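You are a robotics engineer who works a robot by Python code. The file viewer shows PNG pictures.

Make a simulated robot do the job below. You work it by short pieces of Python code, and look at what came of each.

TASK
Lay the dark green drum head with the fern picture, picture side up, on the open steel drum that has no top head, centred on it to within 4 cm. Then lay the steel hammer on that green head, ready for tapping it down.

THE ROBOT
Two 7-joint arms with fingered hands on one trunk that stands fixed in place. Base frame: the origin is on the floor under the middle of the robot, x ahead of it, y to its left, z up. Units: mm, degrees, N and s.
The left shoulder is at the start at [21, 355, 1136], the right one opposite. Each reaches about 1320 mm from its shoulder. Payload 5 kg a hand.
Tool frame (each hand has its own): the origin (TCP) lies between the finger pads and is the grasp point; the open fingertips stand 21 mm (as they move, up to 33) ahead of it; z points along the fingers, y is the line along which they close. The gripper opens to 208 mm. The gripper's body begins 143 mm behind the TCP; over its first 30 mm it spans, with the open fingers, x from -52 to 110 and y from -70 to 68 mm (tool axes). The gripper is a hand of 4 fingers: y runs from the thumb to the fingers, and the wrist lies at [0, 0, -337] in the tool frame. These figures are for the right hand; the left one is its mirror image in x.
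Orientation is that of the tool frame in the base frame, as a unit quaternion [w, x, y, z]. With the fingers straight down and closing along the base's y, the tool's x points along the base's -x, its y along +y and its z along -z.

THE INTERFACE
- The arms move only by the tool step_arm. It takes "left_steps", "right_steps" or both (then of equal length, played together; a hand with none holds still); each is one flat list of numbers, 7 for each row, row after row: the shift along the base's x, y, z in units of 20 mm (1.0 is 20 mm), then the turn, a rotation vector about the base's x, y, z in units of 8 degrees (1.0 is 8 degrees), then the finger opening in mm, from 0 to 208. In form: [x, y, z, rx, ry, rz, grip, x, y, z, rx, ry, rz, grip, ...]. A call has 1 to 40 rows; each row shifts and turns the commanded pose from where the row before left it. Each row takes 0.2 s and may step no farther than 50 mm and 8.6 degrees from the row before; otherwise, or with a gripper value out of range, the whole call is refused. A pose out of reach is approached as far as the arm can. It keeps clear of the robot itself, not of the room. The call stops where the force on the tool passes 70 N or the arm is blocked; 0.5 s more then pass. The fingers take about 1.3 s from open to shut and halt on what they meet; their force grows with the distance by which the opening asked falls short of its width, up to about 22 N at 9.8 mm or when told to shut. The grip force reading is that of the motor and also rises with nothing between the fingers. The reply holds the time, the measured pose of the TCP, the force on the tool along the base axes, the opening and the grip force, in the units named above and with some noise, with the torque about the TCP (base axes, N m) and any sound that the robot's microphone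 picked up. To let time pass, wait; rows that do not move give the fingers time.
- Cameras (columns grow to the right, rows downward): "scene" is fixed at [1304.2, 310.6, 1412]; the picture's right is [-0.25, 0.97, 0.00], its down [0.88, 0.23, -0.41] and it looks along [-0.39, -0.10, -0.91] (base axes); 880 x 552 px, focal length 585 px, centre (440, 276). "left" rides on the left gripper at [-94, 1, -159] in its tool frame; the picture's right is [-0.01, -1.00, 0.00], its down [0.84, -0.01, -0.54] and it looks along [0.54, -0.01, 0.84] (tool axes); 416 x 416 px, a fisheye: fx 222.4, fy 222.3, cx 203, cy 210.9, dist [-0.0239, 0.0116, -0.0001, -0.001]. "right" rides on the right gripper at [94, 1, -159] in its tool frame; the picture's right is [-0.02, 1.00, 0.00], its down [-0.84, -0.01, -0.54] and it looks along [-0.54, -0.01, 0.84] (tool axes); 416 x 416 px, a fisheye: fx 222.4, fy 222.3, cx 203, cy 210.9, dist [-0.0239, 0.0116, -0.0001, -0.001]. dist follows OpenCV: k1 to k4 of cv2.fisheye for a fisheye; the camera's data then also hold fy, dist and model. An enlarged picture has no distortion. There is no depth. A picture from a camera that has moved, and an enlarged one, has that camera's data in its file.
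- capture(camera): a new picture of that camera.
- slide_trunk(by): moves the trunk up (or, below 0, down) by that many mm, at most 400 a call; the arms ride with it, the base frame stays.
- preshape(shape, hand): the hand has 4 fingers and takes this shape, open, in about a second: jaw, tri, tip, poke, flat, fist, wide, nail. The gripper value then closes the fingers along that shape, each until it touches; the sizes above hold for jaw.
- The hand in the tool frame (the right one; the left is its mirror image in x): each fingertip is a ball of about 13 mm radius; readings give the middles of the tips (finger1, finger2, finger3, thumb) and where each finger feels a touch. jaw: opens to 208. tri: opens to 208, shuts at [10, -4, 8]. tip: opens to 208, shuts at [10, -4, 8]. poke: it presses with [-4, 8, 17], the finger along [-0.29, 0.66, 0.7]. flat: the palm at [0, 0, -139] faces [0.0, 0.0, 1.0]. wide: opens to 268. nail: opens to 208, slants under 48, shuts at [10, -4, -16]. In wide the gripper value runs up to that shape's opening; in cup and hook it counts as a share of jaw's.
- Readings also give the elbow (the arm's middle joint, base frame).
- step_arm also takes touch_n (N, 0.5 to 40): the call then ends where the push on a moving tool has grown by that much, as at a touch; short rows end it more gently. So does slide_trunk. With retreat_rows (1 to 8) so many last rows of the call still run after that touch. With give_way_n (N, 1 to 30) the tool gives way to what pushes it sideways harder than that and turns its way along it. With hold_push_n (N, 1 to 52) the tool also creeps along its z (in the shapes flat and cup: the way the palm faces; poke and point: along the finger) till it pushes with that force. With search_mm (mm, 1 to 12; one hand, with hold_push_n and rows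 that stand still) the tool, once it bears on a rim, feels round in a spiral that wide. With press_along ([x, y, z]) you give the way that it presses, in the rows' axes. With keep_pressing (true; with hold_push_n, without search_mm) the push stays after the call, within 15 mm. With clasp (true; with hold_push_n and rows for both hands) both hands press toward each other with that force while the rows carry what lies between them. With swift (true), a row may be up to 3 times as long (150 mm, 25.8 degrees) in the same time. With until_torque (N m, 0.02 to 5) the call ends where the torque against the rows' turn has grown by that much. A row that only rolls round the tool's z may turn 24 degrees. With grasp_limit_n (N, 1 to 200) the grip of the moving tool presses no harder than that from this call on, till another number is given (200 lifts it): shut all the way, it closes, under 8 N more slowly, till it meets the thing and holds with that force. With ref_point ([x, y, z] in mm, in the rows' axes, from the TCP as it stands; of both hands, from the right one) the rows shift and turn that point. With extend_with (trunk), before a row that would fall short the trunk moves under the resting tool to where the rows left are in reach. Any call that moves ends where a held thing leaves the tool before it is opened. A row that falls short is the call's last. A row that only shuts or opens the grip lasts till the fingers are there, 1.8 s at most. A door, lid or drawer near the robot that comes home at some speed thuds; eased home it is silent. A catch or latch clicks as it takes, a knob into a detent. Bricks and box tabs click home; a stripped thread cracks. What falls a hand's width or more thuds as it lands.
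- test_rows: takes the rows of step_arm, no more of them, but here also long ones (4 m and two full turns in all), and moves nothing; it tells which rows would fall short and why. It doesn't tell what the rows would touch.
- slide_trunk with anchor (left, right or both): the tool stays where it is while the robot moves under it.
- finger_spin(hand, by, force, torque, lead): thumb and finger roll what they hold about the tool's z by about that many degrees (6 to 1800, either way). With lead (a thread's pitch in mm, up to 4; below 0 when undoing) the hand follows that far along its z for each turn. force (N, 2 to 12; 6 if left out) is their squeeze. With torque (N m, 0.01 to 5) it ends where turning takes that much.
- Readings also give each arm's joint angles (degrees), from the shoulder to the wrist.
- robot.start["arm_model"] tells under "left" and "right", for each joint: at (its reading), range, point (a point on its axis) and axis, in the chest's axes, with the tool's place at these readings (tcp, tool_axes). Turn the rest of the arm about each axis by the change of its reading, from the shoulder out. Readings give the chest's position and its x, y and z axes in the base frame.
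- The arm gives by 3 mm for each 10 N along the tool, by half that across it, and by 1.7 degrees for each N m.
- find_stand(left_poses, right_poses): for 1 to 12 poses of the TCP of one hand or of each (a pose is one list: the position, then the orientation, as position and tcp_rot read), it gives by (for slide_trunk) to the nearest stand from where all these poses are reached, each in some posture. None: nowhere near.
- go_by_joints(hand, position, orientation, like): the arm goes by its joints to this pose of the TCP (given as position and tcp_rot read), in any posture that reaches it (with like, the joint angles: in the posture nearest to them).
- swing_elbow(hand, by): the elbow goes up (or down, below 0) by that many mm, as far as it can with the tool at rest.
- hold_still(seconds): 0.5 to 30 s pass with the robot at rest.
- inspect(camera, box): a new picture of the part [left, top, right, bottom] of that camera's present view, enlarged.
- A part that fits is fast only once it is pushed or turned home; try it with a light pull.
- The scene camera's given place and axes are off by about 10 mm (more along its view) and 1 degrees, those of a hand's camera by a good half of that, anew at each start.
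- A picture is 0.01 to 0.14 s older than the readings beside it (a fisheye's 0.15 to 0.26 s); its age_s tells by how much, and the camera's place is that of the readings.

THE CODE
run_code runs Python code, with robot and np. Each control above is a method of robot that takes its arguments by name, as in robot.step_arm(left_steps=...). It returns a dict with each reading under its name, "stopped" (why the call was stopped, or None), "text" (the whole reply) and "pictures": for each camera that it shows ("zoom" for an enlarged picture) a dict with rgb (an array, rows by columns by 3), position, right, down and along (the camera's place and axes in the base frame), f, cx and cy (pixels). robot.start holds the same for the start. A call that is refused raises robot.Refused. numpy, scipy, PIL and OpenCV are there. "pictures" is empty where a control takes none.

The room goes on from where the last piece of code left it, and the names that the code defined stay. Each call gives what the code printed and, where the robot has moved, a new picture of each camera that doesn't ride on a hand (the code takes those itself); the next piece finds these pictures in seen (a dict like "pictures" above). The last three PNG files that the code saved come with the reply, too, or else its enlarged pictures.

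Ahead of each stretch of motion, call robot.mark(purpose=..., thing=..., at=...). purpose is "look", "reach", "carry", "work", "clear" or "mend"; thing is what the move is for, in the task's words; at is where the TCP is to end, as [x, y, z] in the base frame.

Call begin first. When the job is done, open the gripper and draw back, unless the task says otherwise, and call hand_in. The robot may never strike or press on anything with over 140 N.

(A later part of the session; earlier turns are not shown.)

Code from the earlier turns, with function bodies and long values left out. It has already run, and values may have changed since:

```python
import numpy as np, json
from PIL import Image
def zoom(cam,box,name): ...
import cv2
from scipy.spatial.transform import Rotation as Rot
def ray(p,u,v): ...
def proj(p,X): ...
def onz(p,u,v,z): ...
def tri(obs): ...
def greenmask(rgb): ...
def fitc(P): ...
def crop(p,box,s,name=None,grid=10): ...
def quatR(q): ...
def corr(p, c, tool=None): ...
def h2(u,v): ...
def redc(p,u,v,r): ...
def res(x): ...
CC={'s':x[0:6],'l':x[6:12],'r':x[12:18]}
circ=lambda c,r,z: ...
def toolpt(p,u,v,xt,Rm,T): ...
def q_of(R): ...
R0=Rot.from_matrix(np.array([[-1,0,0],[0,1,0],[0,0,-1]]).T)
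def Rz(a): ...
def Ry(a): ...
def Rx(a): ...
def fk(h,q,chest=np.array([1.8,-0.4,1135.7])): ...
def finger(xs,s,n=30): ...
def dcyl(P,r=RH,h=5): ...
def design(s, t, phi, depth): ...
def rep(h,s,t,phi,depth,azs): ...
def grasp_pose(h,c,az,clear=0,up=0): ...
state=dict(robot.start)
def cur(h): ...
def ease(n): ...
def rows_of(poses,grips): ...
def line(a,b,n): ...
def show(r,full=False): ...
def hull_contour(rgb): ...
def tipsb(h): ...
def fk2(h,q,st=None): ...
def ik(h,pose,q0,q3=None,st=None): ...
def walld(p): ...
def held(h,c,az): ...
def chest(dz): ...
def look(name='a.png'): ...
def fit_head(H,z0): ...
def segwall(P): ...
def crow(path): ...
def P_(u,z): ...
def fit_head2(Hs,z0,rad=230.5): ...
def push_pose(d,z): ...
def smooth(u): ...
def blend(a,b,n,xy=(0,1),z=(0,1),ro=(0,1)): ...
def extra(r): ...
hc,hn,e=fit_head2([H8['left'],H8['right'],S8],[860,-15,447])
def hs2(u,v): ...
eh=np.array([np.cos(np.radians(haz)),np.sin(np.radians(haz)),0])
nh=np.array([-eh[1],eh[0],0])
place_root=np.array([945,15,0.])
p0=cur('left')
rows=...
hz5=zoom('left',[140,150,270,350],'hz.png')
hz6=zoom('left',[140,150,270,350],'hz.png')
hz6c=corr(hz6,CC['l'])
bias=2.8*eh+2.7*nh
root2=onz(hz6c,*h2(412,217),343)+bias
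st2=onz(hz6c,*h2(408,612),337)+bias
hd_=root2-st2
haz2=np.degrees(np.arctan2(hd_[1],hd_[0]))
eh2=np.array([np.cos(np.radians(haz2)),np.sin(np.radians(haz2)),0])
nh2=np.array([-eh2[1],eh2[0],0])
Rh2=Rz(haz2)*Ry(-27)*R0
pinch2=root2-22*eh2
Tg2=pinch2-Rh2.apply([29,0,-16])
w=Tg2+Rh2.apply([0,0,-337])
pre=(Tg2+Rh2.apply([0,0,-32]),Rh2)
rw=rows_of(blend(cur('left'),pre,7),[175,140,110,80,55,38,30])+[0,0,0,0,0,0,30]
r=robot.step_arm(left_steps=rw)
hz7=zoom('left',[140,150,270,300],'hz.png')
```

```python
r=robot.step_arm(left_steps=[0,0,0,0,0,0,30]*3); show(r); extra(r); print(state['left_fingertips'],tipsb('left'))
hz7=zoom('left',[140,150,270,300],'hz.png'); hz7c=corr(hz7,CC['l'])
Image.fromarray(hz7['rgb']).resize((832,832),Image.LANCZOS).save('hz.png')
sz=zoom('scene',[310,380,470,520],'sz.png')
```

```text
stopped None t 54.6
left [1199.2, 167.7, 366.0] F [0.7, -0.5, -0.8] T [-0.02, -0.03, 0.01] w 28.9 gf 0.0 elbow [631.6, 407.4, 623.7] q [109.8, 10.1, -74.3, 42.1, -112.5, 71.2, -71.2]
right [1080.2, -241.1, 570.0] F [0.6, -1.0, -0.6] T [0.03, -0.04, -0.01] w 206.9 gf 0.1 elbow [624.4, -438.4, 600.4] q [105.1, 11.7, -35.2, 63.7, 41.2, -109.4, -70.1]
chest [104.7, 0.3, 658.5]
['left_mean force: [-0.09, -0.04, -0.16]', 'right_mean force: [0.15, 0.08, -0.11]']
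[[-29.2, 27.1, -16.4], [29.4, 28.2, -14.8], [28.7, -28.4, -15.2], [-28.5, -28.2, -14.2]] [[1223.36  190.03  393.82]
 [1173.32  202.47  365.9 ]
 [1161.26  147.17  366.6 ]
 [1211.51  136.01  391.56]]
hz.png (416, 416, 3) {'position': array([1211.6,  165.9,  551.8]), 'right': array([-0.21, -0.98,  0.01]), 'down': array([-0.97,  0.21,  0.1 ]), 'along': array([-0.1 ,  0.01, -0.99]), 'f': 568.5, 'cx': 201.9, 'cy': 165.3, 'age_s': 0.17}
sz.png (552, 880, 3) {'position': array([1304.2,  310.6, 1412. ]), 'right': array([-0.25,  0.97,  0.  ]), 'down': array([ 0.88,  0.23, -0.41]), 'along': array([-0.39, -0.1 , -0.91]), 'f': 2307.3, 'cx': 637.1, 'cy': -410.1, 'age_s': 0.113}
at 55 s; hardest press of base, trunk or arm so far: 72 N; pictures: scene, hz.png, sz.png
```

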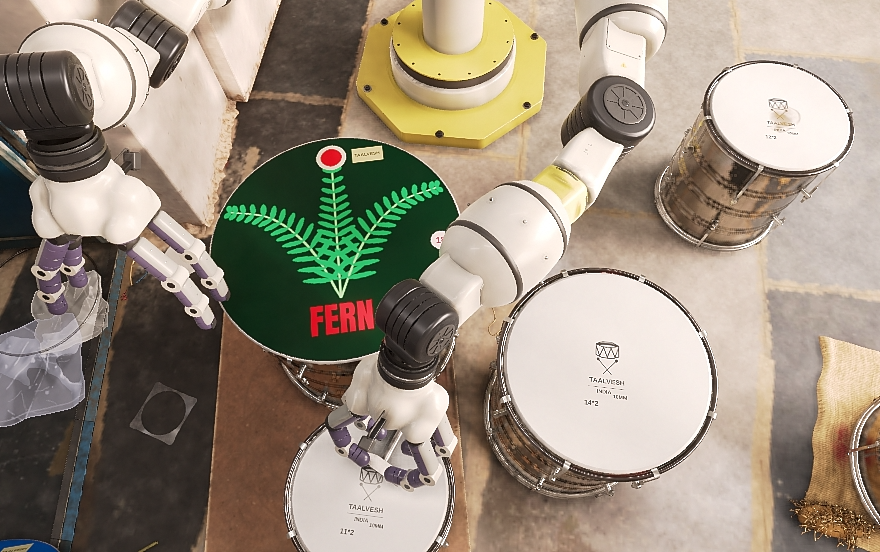

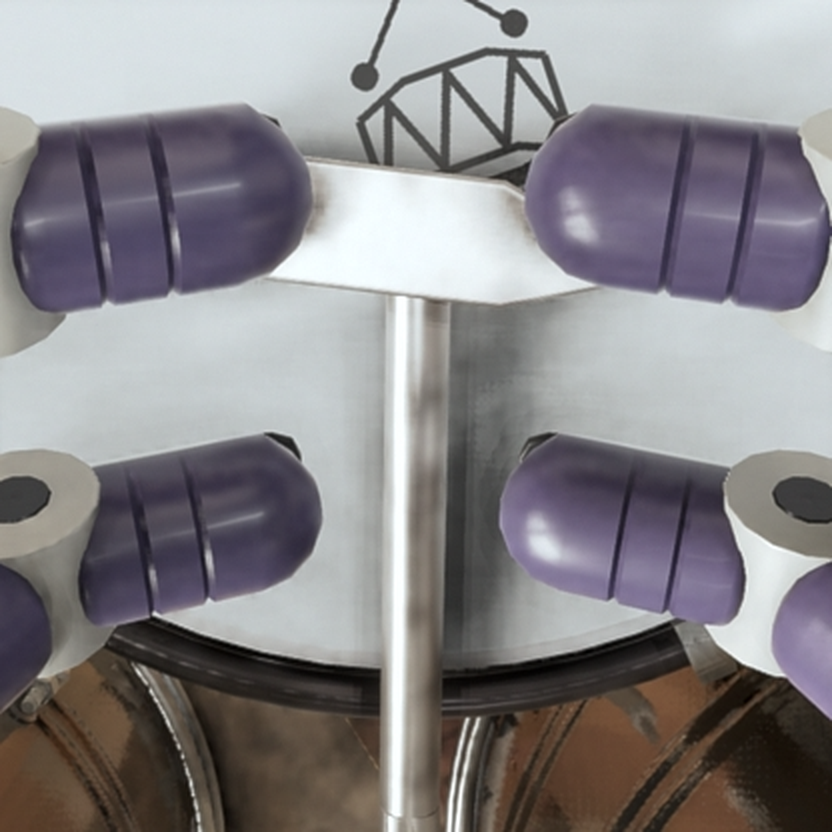

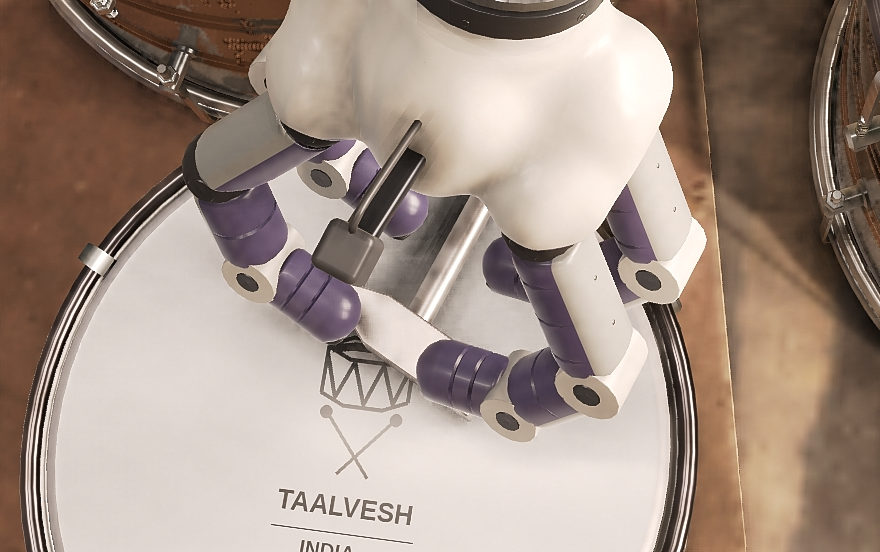

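```python
tb=tipsb('left'); mid=(tb[1]+tb[2])/2
dlt=pinch2-mid; dlt[2]=-20.5; dlt=dlt-0.5*nh2; print(dlt)
p0=cur('left')
r=robot.step_arm(left_steps=rows_of(blend(p0,(p0[0]+dlt,p0[1]),4,xy=(0,.9)),30)); show(r); print(tipsb('left'))
r=robot.step_arm(left_steps=[0,0,-0.1,0,0,0,30]*6,touch_n=3); show(r); extra(r); print(tipsb('left'))
hz8=zoom('left',[140,150,270,300],'hz.png'); hz8c=corr(hz8,CC['l'])
Image.fromarray(hz8['rgb']).resize((832,832),Image.LANCZOS).save('hz.png')
```

```text
[ 12.79  -3.21 -20.5 ]
stopped None t 55.7
left [1212.2, 165.9, 347.9] F [0.0, 0.1, 0.7] T [0.06, 0.03, -0.01] w 30.0 gf 0.1 elbow [630.2, 384.2, 618.8] q [109.4, 7.2, -74.2, 35.9, -112.0, 69.0, -74.4]
right [1080.2, -240.9, 570.0] F [-0.1, -0.9, 0.6] T [0.03, -0.01, 0.01] w 206.9 gf 0.0 elbow [624.4, -438.4, 600.4] q [105.2, 11.7, -35.2, 63.6, 41.2, -109.5, -70.1]
chest [104.7, 0.3, 658.5]
[[1236.59  189.57  375.15]
 [1186.39  200.72  347.87]
 [1174.22  145.44  348.55]
 [1223.75  133.73  375.78]]
stopped stopped in row 6 (left hand): the force on the tool changed by as much as was asked; the commanded pose now lies on the row's line, as far along as the tool got t 57.6
left [1211.1, 165.2, 339.8] F [-1.2, -0.6, 0.5] T [0.02, 0.02, 0.03] w 30.1 gf 0.1 elbow [629.8, 382.3, 614.5] q [109.0, 7.3, -74.5, 36.1, -112.2, 68.6, -74.1]
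right [1080.1, -241.0, 570.1] F [-0.8, 0.1, 0.5] T [-0.03, 0.0, 0.02] w 206.9 gf 0.1 elbow [624.4, -438.4, 600.4] q [105.1, 11.7, -35.2, 63.7, 41.2, -109.5, -70.1]
chest [104.7, 0.3, 658.5]
['left_touch: [-, [36.7, 19.5, -3.2], [37.5, -19.0, -3.5], -]']
[[1235.46  188.92  367.04]
 [1185.6   199.76  340.51]
 [1172.33  145.97  341.36]
 [1222.59  133.08  367.77]]
hz.png (416, 416, 3) {'position': array([1223.4,  163.4,  525.6]), 'right': array([-0.21, -0.98,  0.01]), 'down': array([-0.97,  0.21,  0.1 ]), 'along': array([-0.1 ,  0.01, -0.99]), 'f': 568.5, 'cx': 201.9, 'cy': 165.3, 'age_s': 0.193}
at 58 s; hardest press of base, trunk or arm so far: 72 N; pictures: scene, hz.png
```

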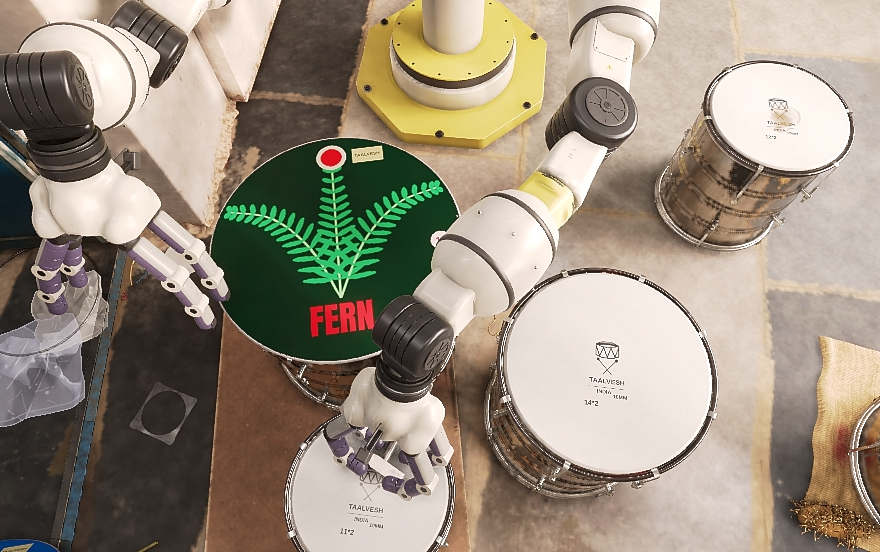

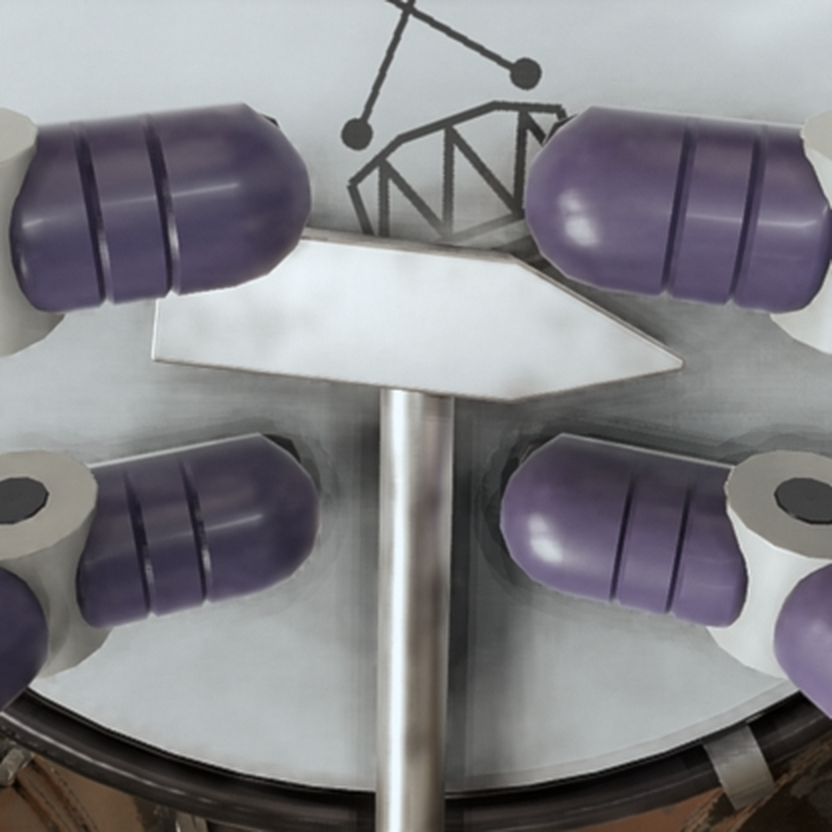

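```python
r=robot.step_arm(left_steps=[0,0,0,0,0,0,0]*4,hold_push_n=3,press_along=[0,0,-1]); show(r); extra(r); print(state['left_fingertips'],tipsb('left'))
hz9=zoom('left',[140,150,270,350],'a.png')
robot.mark(purpose='carry',thing='steel hammer',at=[float(Tg2[0]+place_root[0]-root2[0]),float(Tg2[1]+place_root[1]-root2[1]),462.])
rows=[]
for dz in (3,5,7,7,5,0,0): rows+=[0,0,dz/20,0,0,0,0]
r=robot.step_arm(left_steps=rows); show(r); extra(r); print(state['left_fingertips'],tipsb('left'))
hz10=zoom('left',[140,150,270,350],'b.png')
Image.fromarray(np.hstack([cv2.resize(p['rgb'],None,fx=2,fy=2,interpolation=cv2.INTER_CUBIC) for p in (hz9,hz10)])).save('hz.png')
import os; os.remove('a.png'); os.remove('b.png')
```

```text
stopped None t 59.7
left [1212.3, 165.3, 338.5] F [2.2, 0.2, 0.3] T [0.04, 0.0, 0.01] w 1.7 gf 22.4 elbow [630.5, 385.4, 613.1] q [108.9, 7.2, -74.5, 36.1, -112.2, 68.5, -74.1]
right [1080.1, -241.1, 570.0] F [-0.1, 0.2, 0.4] T [-0.01, 0.07, -0.01] w 206.9 gf 0.0 elbow [624.4, -438.4, 600.4] q [105.1, 11.7, -35.2, 63.7, 41.2, -109.4, -70.1]
chest [104.7, 0.3, 658.5]
['left_mean force: [1.09, -0.25, 1.45]', 'left_touch: [-, [30.4, 5.4, -14.3], [30.0, -7.3, -13.7], -]', 'right_mean force: [0.27, 0.01, 0.01]']
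[[-28.8, 8.1, -17.2], [28.9, 13.9, -17.0], [28.8, -16.1, -16.1], [-29.3, -11.1, -16.6]] [[1231.58  169.25  366.85]
 [1182.78  186.32  340.57]
 [1176.57  156.96  339.87]
 [1227.99  150.38  366.58]]
a.png (416, 416, 3) {'position': array([1225.7,  162. ,  522.4]), 'right': array([-0.21, -0.98,  0.01]), 'down': array([-0.97,  0.21,  0.1 ]), 'along': array([-0.1 ,  0.02, -0.99]), 'f': 395.8, 'cx': 203.1, 'cy': 115.0, 'age_s': 0.172}
stopped None t 61.3
left [1213.1, 166.2, 363.3] F [0.2, -0.3, -3.1] T [-0.02, -0.09, 0.0] w 1.3 gf 22.3 elbow [630.8, 385.5, 625.1] q [110.3, 7.4, -74.2, 36.4, -111.8, 69.7, -74.2]
right [1080.2, -241.1, 569.6] F [1.2, -0.3, -1.2] T [0.03, 0.0, -0.02] w 206.9 gf 0.0 elbow [624.4, -438.4, 600.4] q [105.1, 11.7, -35.2, 63.7, 41.2, -109.5, -70.1]
chest [104.9, 0.3, 658.4]
['left_mean force: [-0.28, 0.37, -3.54]', 'left_touch: [-, [23.8, 4.3, -7.1], [24.3, -5.7, -6.6], -]', 'right_mean force: [-0.35, -0.39, -0.05]']
[[-28.8, 8.1, -17.2], [28.9, 13.9, -17.0], [28.8, -16.1, -16.1], [-29.3, -11.1, -16.6]] [[1232.3   170.16  391.7 ]
 [1183.53  187.15  365.32]
 [1177.39  157.78  364.57]
 [1228.76  151.28  391.4 ]]
b.png (416, 416, 3) {'position': array([1225.1,  162.7,  547.2]), 'right': array([-0.21, -0.98,  0.01]), 'down': array([-0.97,  0.21,  0.1 ]), 'along': array([-0.1 ,  0.01, -1.  ]), 'f': 395.8, 'cx': 203.1, 'cy': 115.0, 'age_s': 0.175}
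at 61 s; hardest press of base, trunk or arm so far: 72 N; pictures: scene, hz.png
```

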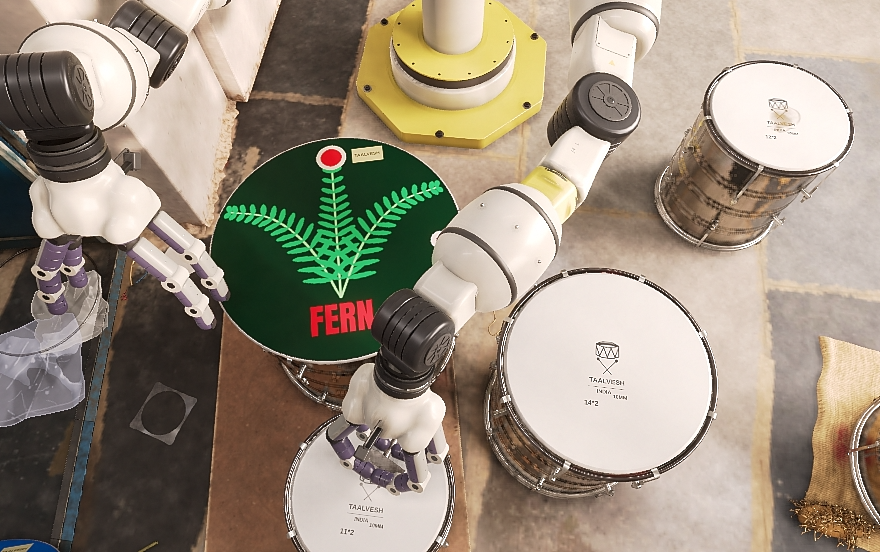

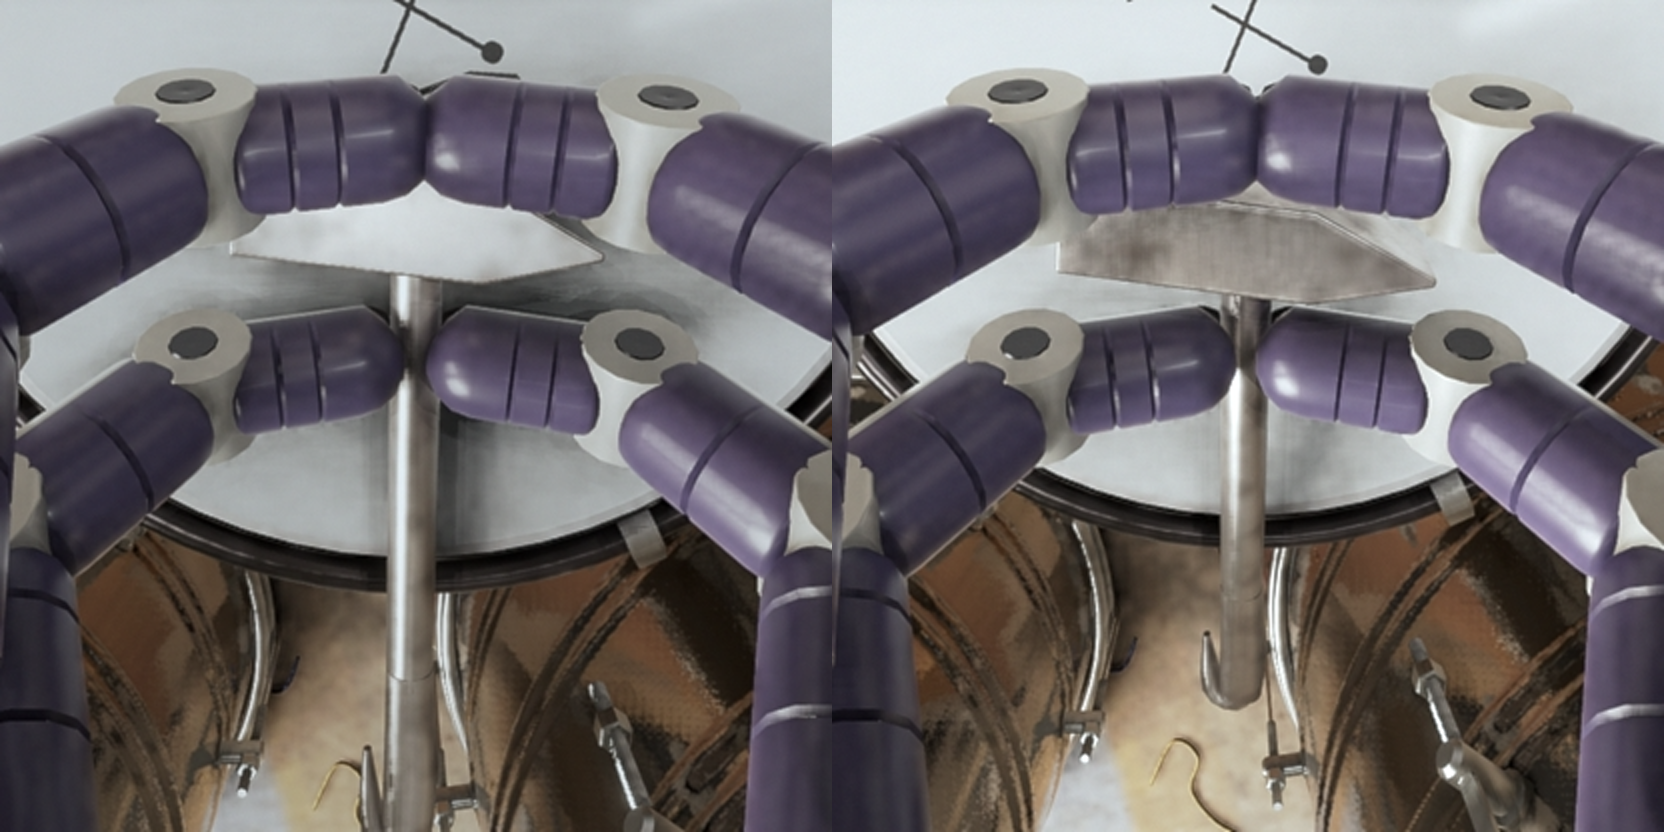

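```python
rows=[]
for dz in (4,7,8,8,8,6,4,0,0): rows+=[0,0,dz/20,0,0,0,0]
r=robot.step_arm(left_steps=rows); show(r); extra(r); print(state['left_fingertips'],tipsb('left'))
hz11=zoom('left',[140,150,270,350],'hz.png'); hz11c=corr(hz11,CC['l'])
Image.fromarray(hz11['rgb']).resize((832,832),Image.LANCZOS).save('hz.png')
sz=zoom('scene',[290,330,490,520],'sz.png')
```

```text
stopped None t 63.1
left [1213.1, 165.4, 408.6] F [0.4, 0.0, -3.9] T [-0.02, -0.12, -0.01] w 1.4 gf 22.3 elbow [632.5, 381.1, 648.5] q [113.0, 7.0, -73.8, 35.5, -110.7, 72.1, -74.8]
right [1080.2, -241.1, 569.7] F [0.8, -0.3, -0.2] T [-0.02, 0.02, 0.01] w 206.9 gf 0.1 elbow [624.4, -438.4, 600.4] q [105.1, 11.7, -35.2, 63.7, 41.2, -109.4, -70.1]
chest [104.8, 0.3, 658.5]
['left_mean force: [-0.19, 0.41, -3.91]', 'left_touch: [-, [27.6, 4.6, -6.9], [27.4, -6.5, -6.9], -]', 'right_mean force: [0.14, 0.21, -0.24]']
[[-28.8, 8.1, -17.2], [28.9, 13.9, -17.0], [29.6, -14.3, -16.3], [-29.3, -11.1, -16.6]] [[1232.3   169.41  436.99]
 [1183.54  186.37  410.59]
 [1177.    158.93  409.7 ]
 [1228.75  150.52  436.72]]
hz.png (416, 416, 3) {'position': array([1225.5,  164.9,  594.3]), 'right': array([-0.21, -0.98,  0.01]), 'down': array([-0.97,  0.21,  0.1 ]), 'along': array([-0.1 ,  0.01, -1.  ]), 'f': 395.8, 'cx': 203.1, 'cy': 115.0, 'age_s': 0.187}
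sz.png (552, 880, 3) {'position': array([1304.2,  310.6, 1412. ]), 'right': array([-0.25,  0.97,  0.  ]), 'down': array([ 0.88,  0.23, -0.41]), 'along': array([-0.39, -0.1 , -0.91]), 'f': 1700.1, 'cx': 585.3, 'cy': -156.9, 'age_s': 0.097}
at 63 s; hardest press of base, trunk or arm so far: 72 N; pictures: scene, hz.png, sz.png
```

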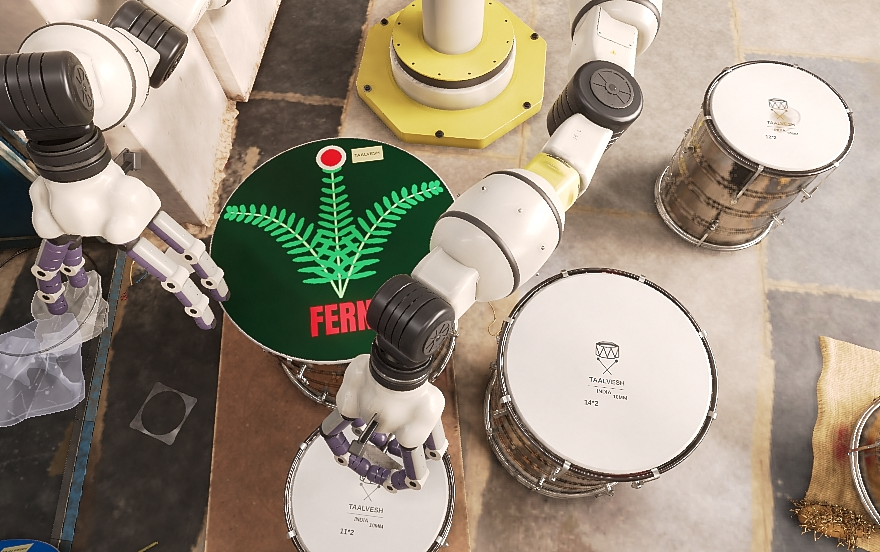

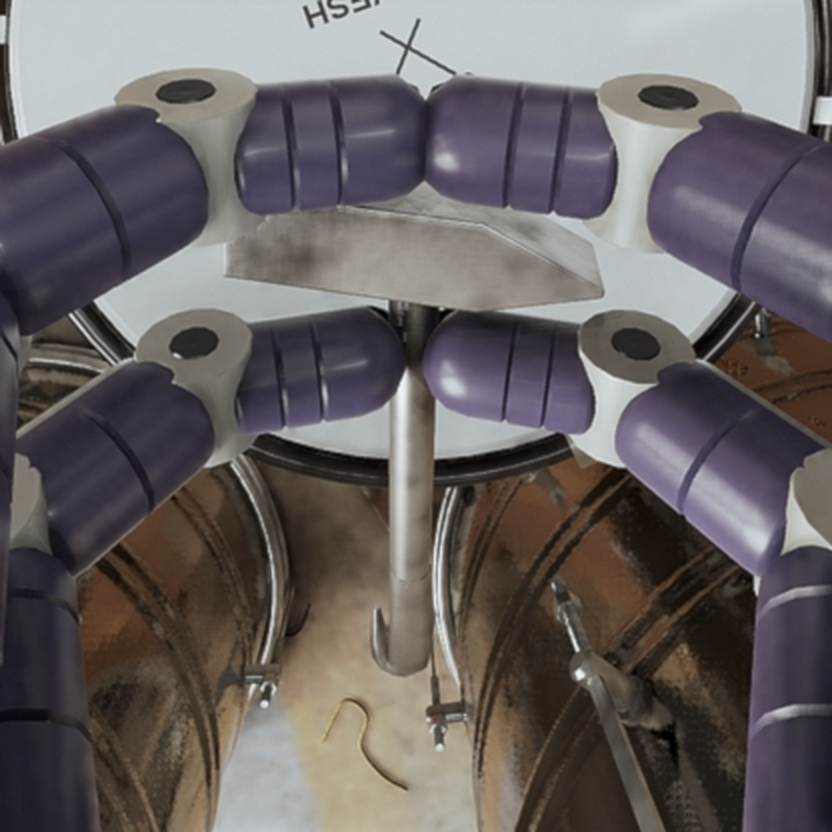

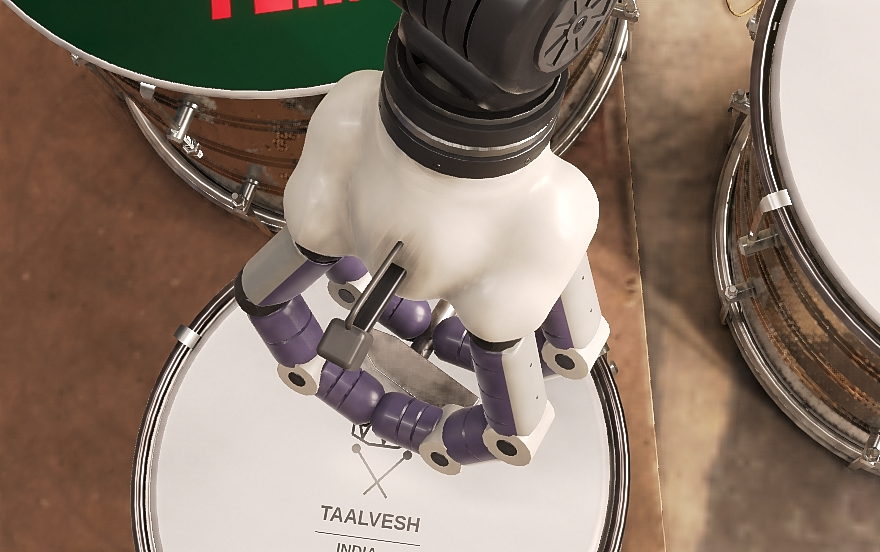

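```python
pT,RT=cur('left'); tb=tipsb('left'); pin=(tb[1]+tb[2])/2+RT.apply([0,0,5])
d=ray(hz11c,*h2(408,655)); o=hz11c['position']+bias
ts=np.linspace(200,400,401); X=o+ts[:,None]*d; k=np.argmin(np.abs(np.linalg.norm(X-pin,axis=1)-131)+ (X[:,2]>pin[2])*100); endp=X[k]
ang=np.degrees(np.arcsin((pin[2]-endp[2])/131)); print(pin,endp,ang)
pin_t=RT.inv().apply(pin-pT); end_t=RT.inv().apply(endp-pT)+[5,0,0]
Rf=Rz(haz2)*Ry(-4)*R0
pinf=np.array([908,15,446+11+32.])
n=24; poses=[]
rv=(Rf*RT.inv()).as_rotvec()
for u in np.linspace(0,1,n+1):
    f=lambda a,b: smooth((u-a)/(b-a))
    P=pin+(pinf-pin)*[f(.06,.95),f(.06,.95),0]; P[2]=pin[2]+(550-pin[2])*f(0,.42)+(pinf[2]-550)*f(.6,1)
    Rr=Rot.from_rotvec(rv*f(.3,.85))*RT
    poses.append((P-Rr.apply(pin_t),Rr))
q=state['left_joint angles']; shp=fk2('left',q)[2][1]
for p,Rr in poses[::2]:
    e=p+Rr.apply(end_t); w=p+Rr.apply([0,0,-337]); q,P,er_=ik('left',(p,Rr),q,-74)
    print(p.round(),'end r',round(np.hypot(*(e[:2]-hc[:2]))-233),'end z',round(e[2]-8-446),'reach',round(np.linalg.norm(w-shp)),q.round(),P[3].round())
rwC=rows_of(poses,0); print(np.linalg.norm(np.array(rwC).reshape(-1,7)[:,:3],axis=1).max()*20)
print(robot.test_rows(left_steps=rwC)['text'])
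```

```text
[1182.48  172.14  405.69] [1067.5   199.53  348.88] 25.702110854024674
[1213.  165.  409.] end r 67 end z -107 reach 955 [ 113.    7.  -74.   36. -111.   72.  -75.] [633. 384. 650.]
[1213.  165.  423.] end r 66 end z -93 reach 956 [ 114.    7.  -74.   36. -110.   73.  -75.] [633. 383. 658.]
[1202.  159.  459.] end r 55 end z -57 reach 950 [ 116.    8.  -74.   38. -110.   75.  -73.] [632. 390. 675.]
[1181.  147.  501.] end r 32 end z -15 reach 937 [ 118.    9.  -74.   44. -109.   79.  -69.] [630. 404. 693.]
[1151.  130.  537.] end r -1 end z 22 reach 920 [ 120.   11.  -74.   50. -108.   82.  -65.] [627. 418. 709.]
[1116.  110.  551.] end r -39 end z 43 reach 908 [ 121.   11.  -74.   54. -107.   86.  -62.] [626. 419. 719.]
[1078.   88.  549.] end r -77 end z 52 reach 902 [ 121.   10.  -74.   55. -105.   91.  -59.] [626. 409. 722.]
[1040.   66.  546.] end r -111 end z 64 reach 902 [ 122.    8.  -74.   56. -102.   96.  -57.] [627. 393. 727.]
[1004.   46.  539.] end r -133 end z 71 reach 903 [122.   6. -74.  55. -99. 100. -55.] [628. 376. 727.]
[973.  29. 522.] end r -140 end z 66 reach 900 [121.   5. -74.  56. -98. 103. -52.] [629. 365. 719.]
[950.  16. 502.] end r -137 end z 51 reach 891 [119.   5. -74.  59. -97. 104. -50.] [631. 364. 706.]
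[938.   9. 486.] end r -133 end z 35 reach 880 [118.   6. -74.  62. -97. 103. -48.] [632. 369. 694.]
[937.   8. 479.] end r -132 end z 29 reach 878 [117.   6. -74.  62. -98. 103. -47.] [632. 370. 690.]
25.331130042075554
every row is in reach
left fingertips at the last pose, as now bent (base frame): [[965.0, 10.0, 500.0], [910.0, 29.0, 495.0], [904.0, 1.0, 495.0], [961.0, -9.0, 499.0]]
at 63 s; hardest press of base, trunk or arm so far: 72 N; pictures: scene
```

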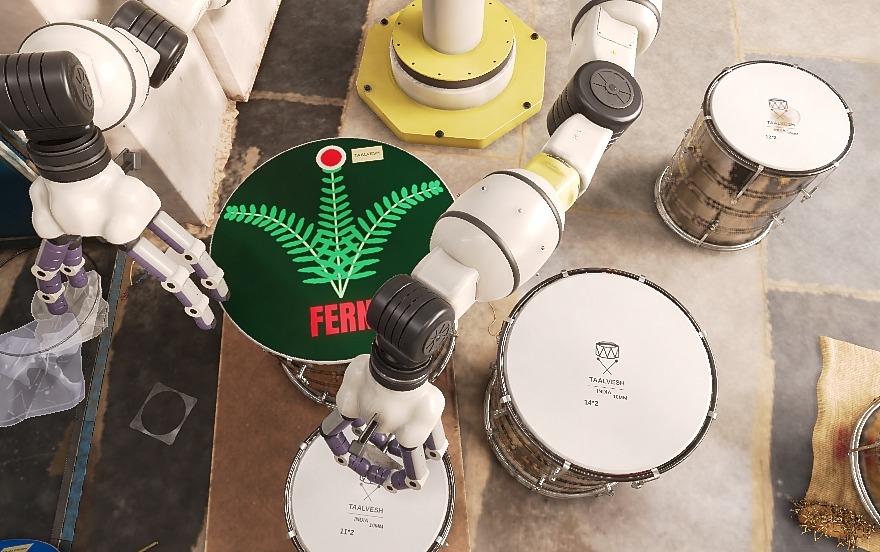

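```python
n=26; poses=[]
for u in np.linspace(0,1,n+1):
    f=lambda a,b: smooth((u-a)/(b-a))
    P=pin+(pinf-pin)*[f(.1,.95),f(.1,.95),0]; P[2]=pin[2]+(565-pin[2])*f(0,.42)+(pinf[2]-565)*f(.55,1)
    Rr=Rot.from_rotvec(rv*f(.3,.85))*RT
    poses.append((P-Rr.apply(pin_t),Rr))
print([(round(np.hypot(*((p+Rr.apply(end_t))[:2]-hc[:2]))-233),round((p+Rr.apply(end_t))[2]-454)) for p,Rr in poses[4:14]])
rwC=rows_of(poses,0)
t_=robot.test_rows(left_steps=rwC)['text']; assert 'every row' in t_
robot.mark(purpose='carry',thing='steel hammer',at=[float(v) for v in poses[-1][0]-[0,0,30]])
r=robot.step_arm(left_steps=rwC); show(r); extra(r); print(state['left_fingertips'],tipsb('left'))
H12=look()
sz=zoom('scene',[200,120,480,380],'sz.png')
```

```text
[(64, -59), (57, -38), (48, -16), (36, 5), (22, 24), (6, 40), (-12, 52), (-30, 58), (-49, 62), (-68, 67)]
stopped None t 68.8
left [936.4, 7.4, 477.6] F [0.1, -0.3, -5.3] T [-0.01, -0.1, 0.0] w 1.3 gf 21.9 elbow [634.2, 372.6, 696.5] q [118.5, 5.9, -75.9, 62.3, -95.9, 101.9, -47.2]
right [1080.5, -240.8, 568.4] F [0.1, 0.6, -1.1] T [0.01, -0.06, 0.0] w 206.9 gf 0.1 elbow [624.3, -439.4, 601.4] q [105.2, 11.7, -35.2, 63.7, 41.2, -109.5, -70.1]
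chest [105.3, 0.7, 657.8]
['left_touch: [-, [27.7, 4.7, -7.5], [27.1, -5.5, -7.1], -]']
[[-28.8, 8.1, -17.2], [28.9, 13.9, -17.0], [29.6, -14.3, -16.3], [-29.3, -11.1, -16.6]] [[965.03   9.02 496.79]
 [910.3   27.71 492.56]
 [903.28   0.39 491.75]
 [961.21  -9.81 496.19]]
sz.png (552, 880, 3) {'position': array([1304.2,  310.6, 1412. ]), 'right': array([-0.25,  0.97,  0.  ]), 'down': array([ 0.88,  0.23, -0.41]), 'along': array([-0.39, -0.1 , -0.91]), 'f': 1242.4, 'cx': 652.3, 'cy': 331.2, 'age_s': 0.053}
at 69 s; hardest press of base, trunk or arm so far: 72 N; pictures: scene, a.png, sz.png
```

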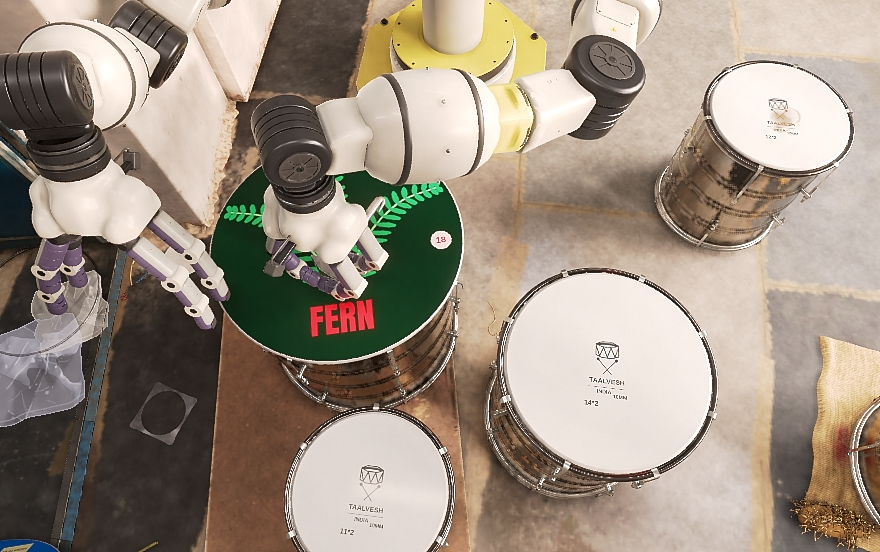

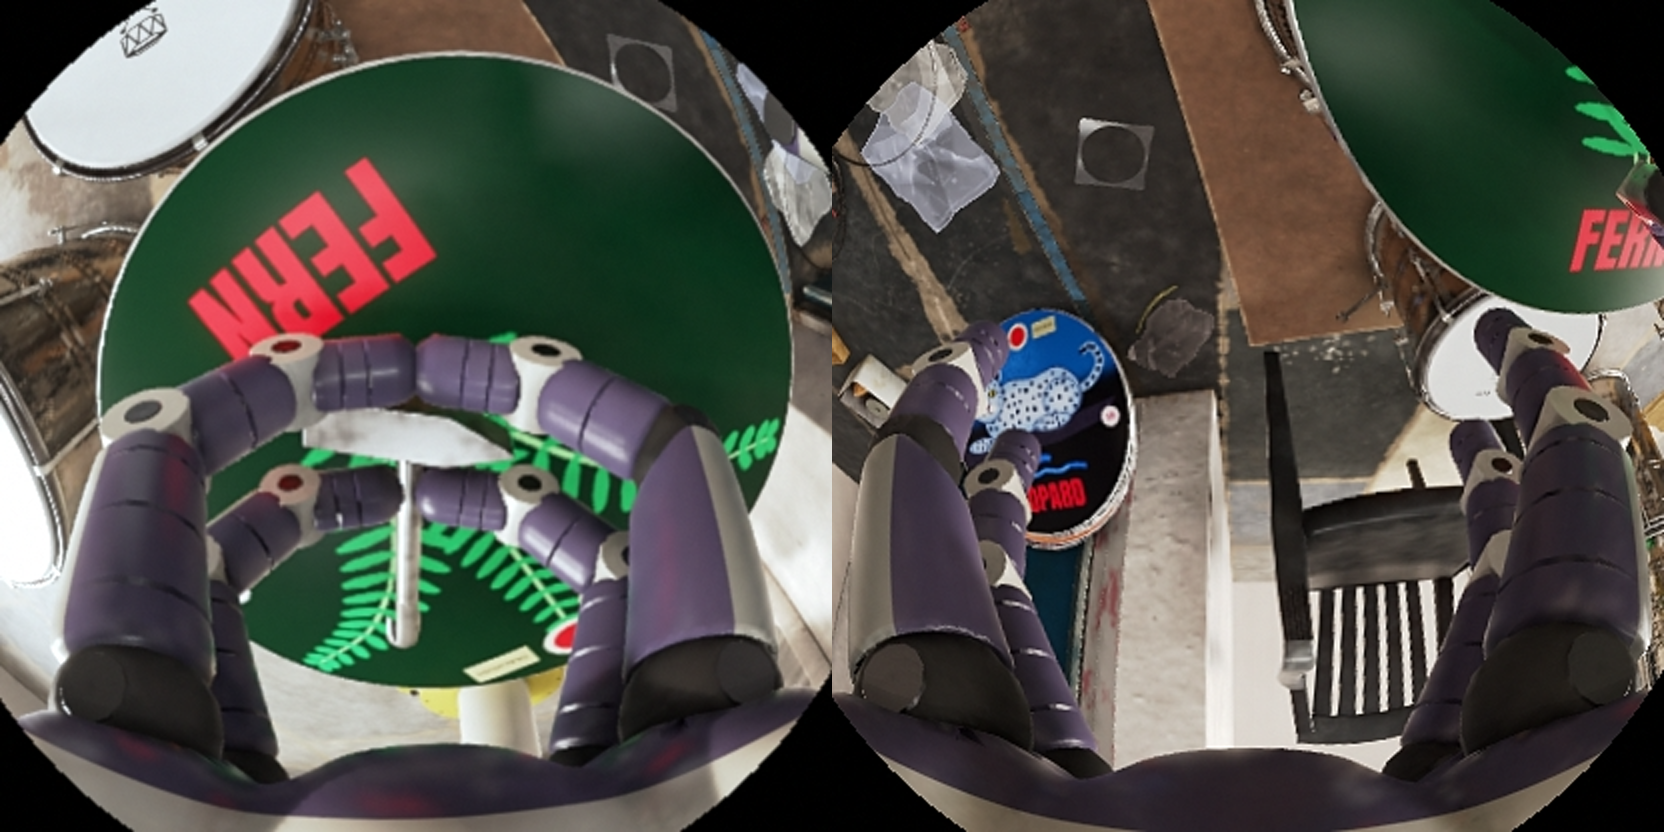

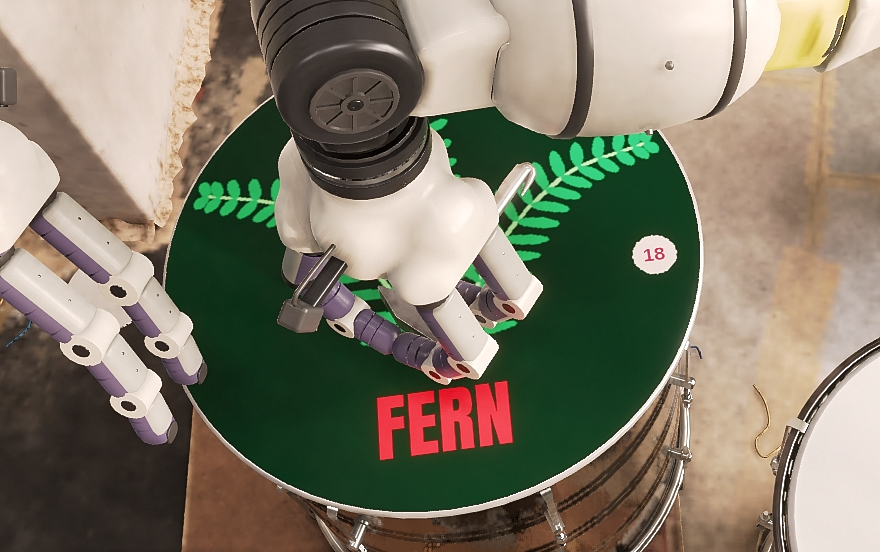

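```python
r=robot.step_arm(left_steps=[0,0,-0.25,0,0,0,0]*4+[0,0,-0.15,0,0,0,0]*6,touch_n=3.5); show(r); extra(r); print(tipsb('left'))
hz=zoom('left',[120,150,290,350],'hz.png')
Image.fromarray(hz['rgb']).resize((832,832),Image.LANCZOS).save('hz.png')
```

```text
stopped stopped in row 10 (left hand): the force on the tool changed by as much as was asked; the commanded pose now lies on the row's line, as far along as the tool got t 71.9
left [936.0, 7.1, 450.2] F [-1.3, -0.4, -0.6] T [0.02, 0.07, 0.05] w 1.4 gf 22.0 elbow [631.7, 373.7, 678.0] q [116.9, 6.2, -76.8, 63.0, -96.6, 100.6, -46.9]
right [1080.7, -240.7, 570.5] F [0.7, -0.4, -0.2] T [0.02, -0.01, 0.02] w 206.9 gf 0.1 elbow [623.2, -441.4, 599.6] q [105.2, 11.7, -35.2, 63.7, 41.2, -109.5, -70.1]
chest [105.0, 0.7, 658.0]
['left_touch: [-, [24.9, 3.6, -7.8], [27.5, -6.6, -9.4], -]']
[[964.74   8.76 469.22]
 [909.95  27.35 465.33]
 [902.98   0.02 464.55]
 [960.95 -10.07 468.63]]
hz.png (416, 416, 3) {'position': array([1018. ,  -10.6,  615.7]), 'right': array([-0.21, -0.98, -0.  ]), 'down': array([-0.86,  0.19,  0.48]), 'along': array([-0.47,  0.1 , -0.88]), 'f': 384.8, 'cx': 202.9, 'cy': 114.7, 'age_s': 0.181}
at 72 s; hardest press of base, trunk or arm so far: 72 N; pictures: scene, hz.png
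```

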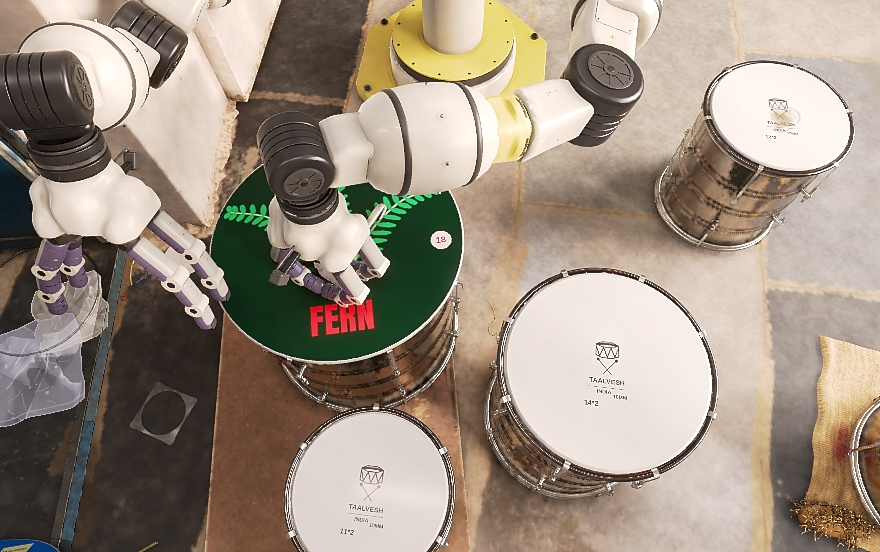

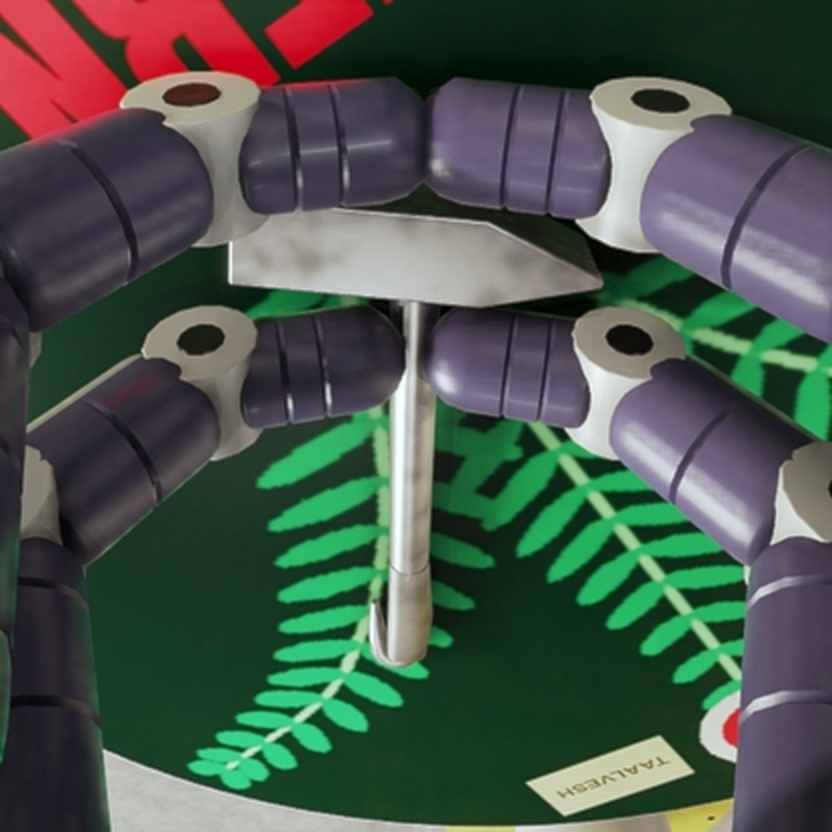

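```python
robot.mark(purpose='clear',thing='steel hammer',at=[936.,130.,720.])
rows=[0,0,0,0,0,0,42, 0,0,0,0,0,0,42]
for dy,dz,g in ((0,6,42),(0,14,42),(0,20,42),(8,22,42),(22,16,80),(34,8,130),(34,4,180),(20,0,208),(6,0,208)):
    rows+=[0,dy/20,dz/20,0,0,0,g]
r=robot.step_arm(left_steps=rows); show(r); extra(r)
assert r['stopped'] is None
r=robot.slide_trunk(by=190); show(r); extra(r)
H13=look()
Sf=corr(robot.capture(camera='scene')['pictures']['scene'],CC['s'])
sz=zoom('scene',[190,120,490,420],'sz.png')
```

```text
stopped None t 75.2
left [935.7, 132.6, 539.9] F [-0.1, 0.3, 0.0] T [-0.01, 0.0, 0.03] w 186.3 gf 0.1 elbow [608.7, 476.3, 748.2] q [124.6, 17.7, -80.3, 68.7, -87.7, 102.4, -51.1]
right [1080.8, -240.7, 570.6] F [-0.3, -0.4, 0.9] T [-0.02, 0.01, 0.03] w 206.9 gf 0.0 elbow [623.2, -441.4, 599.6] q [105.0, 11.7, -35.2, 63.7, 41.2, -109.4, -70.1]
chest [103.9, 0.4, 658.6]
[]
stopped None t 78.4
left [935.7, 133.4, 730.3] F [0.8, 0.7, 0.0] T [-0.04, 0.0, -0.03] w 207.6 gf 0.1 elbow [549.5, 419.0, 946.5] q [109.8, 11.2, -82.6, 52.7, -88.8, 100.9, -60.9]
right [1080.4, -241.1, 758.3] F [-0.9, 0.8, 0.9] T [-0.02, -0.02, 0.04] w 206.9 gf 0.1 elbow [565.7, -390.6, 841.2] q [94.9, 6.4, -34.4, 45.2, 37.2, -101.3, -77.5]
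chest [37.8, -0.3, 846.8]
[]
sz.png (552, 880, 3) {'position': array([1304.2,  310.6, 1412. ]), 'right': array([-0.25,  0.97,  0.  ]), 'down': array([ 0.88,  0.23, -0.41]), 'along': array([-0.39, -0.1 , -0.91]), 'f': 1076.7, 'cx': 624.0, 'cy': 287.0, 'age_s': 0.106}
at 78 s; hardest press of base, trunk or arm so far: 72 N; pictures: scene, a.png, sz.png
```

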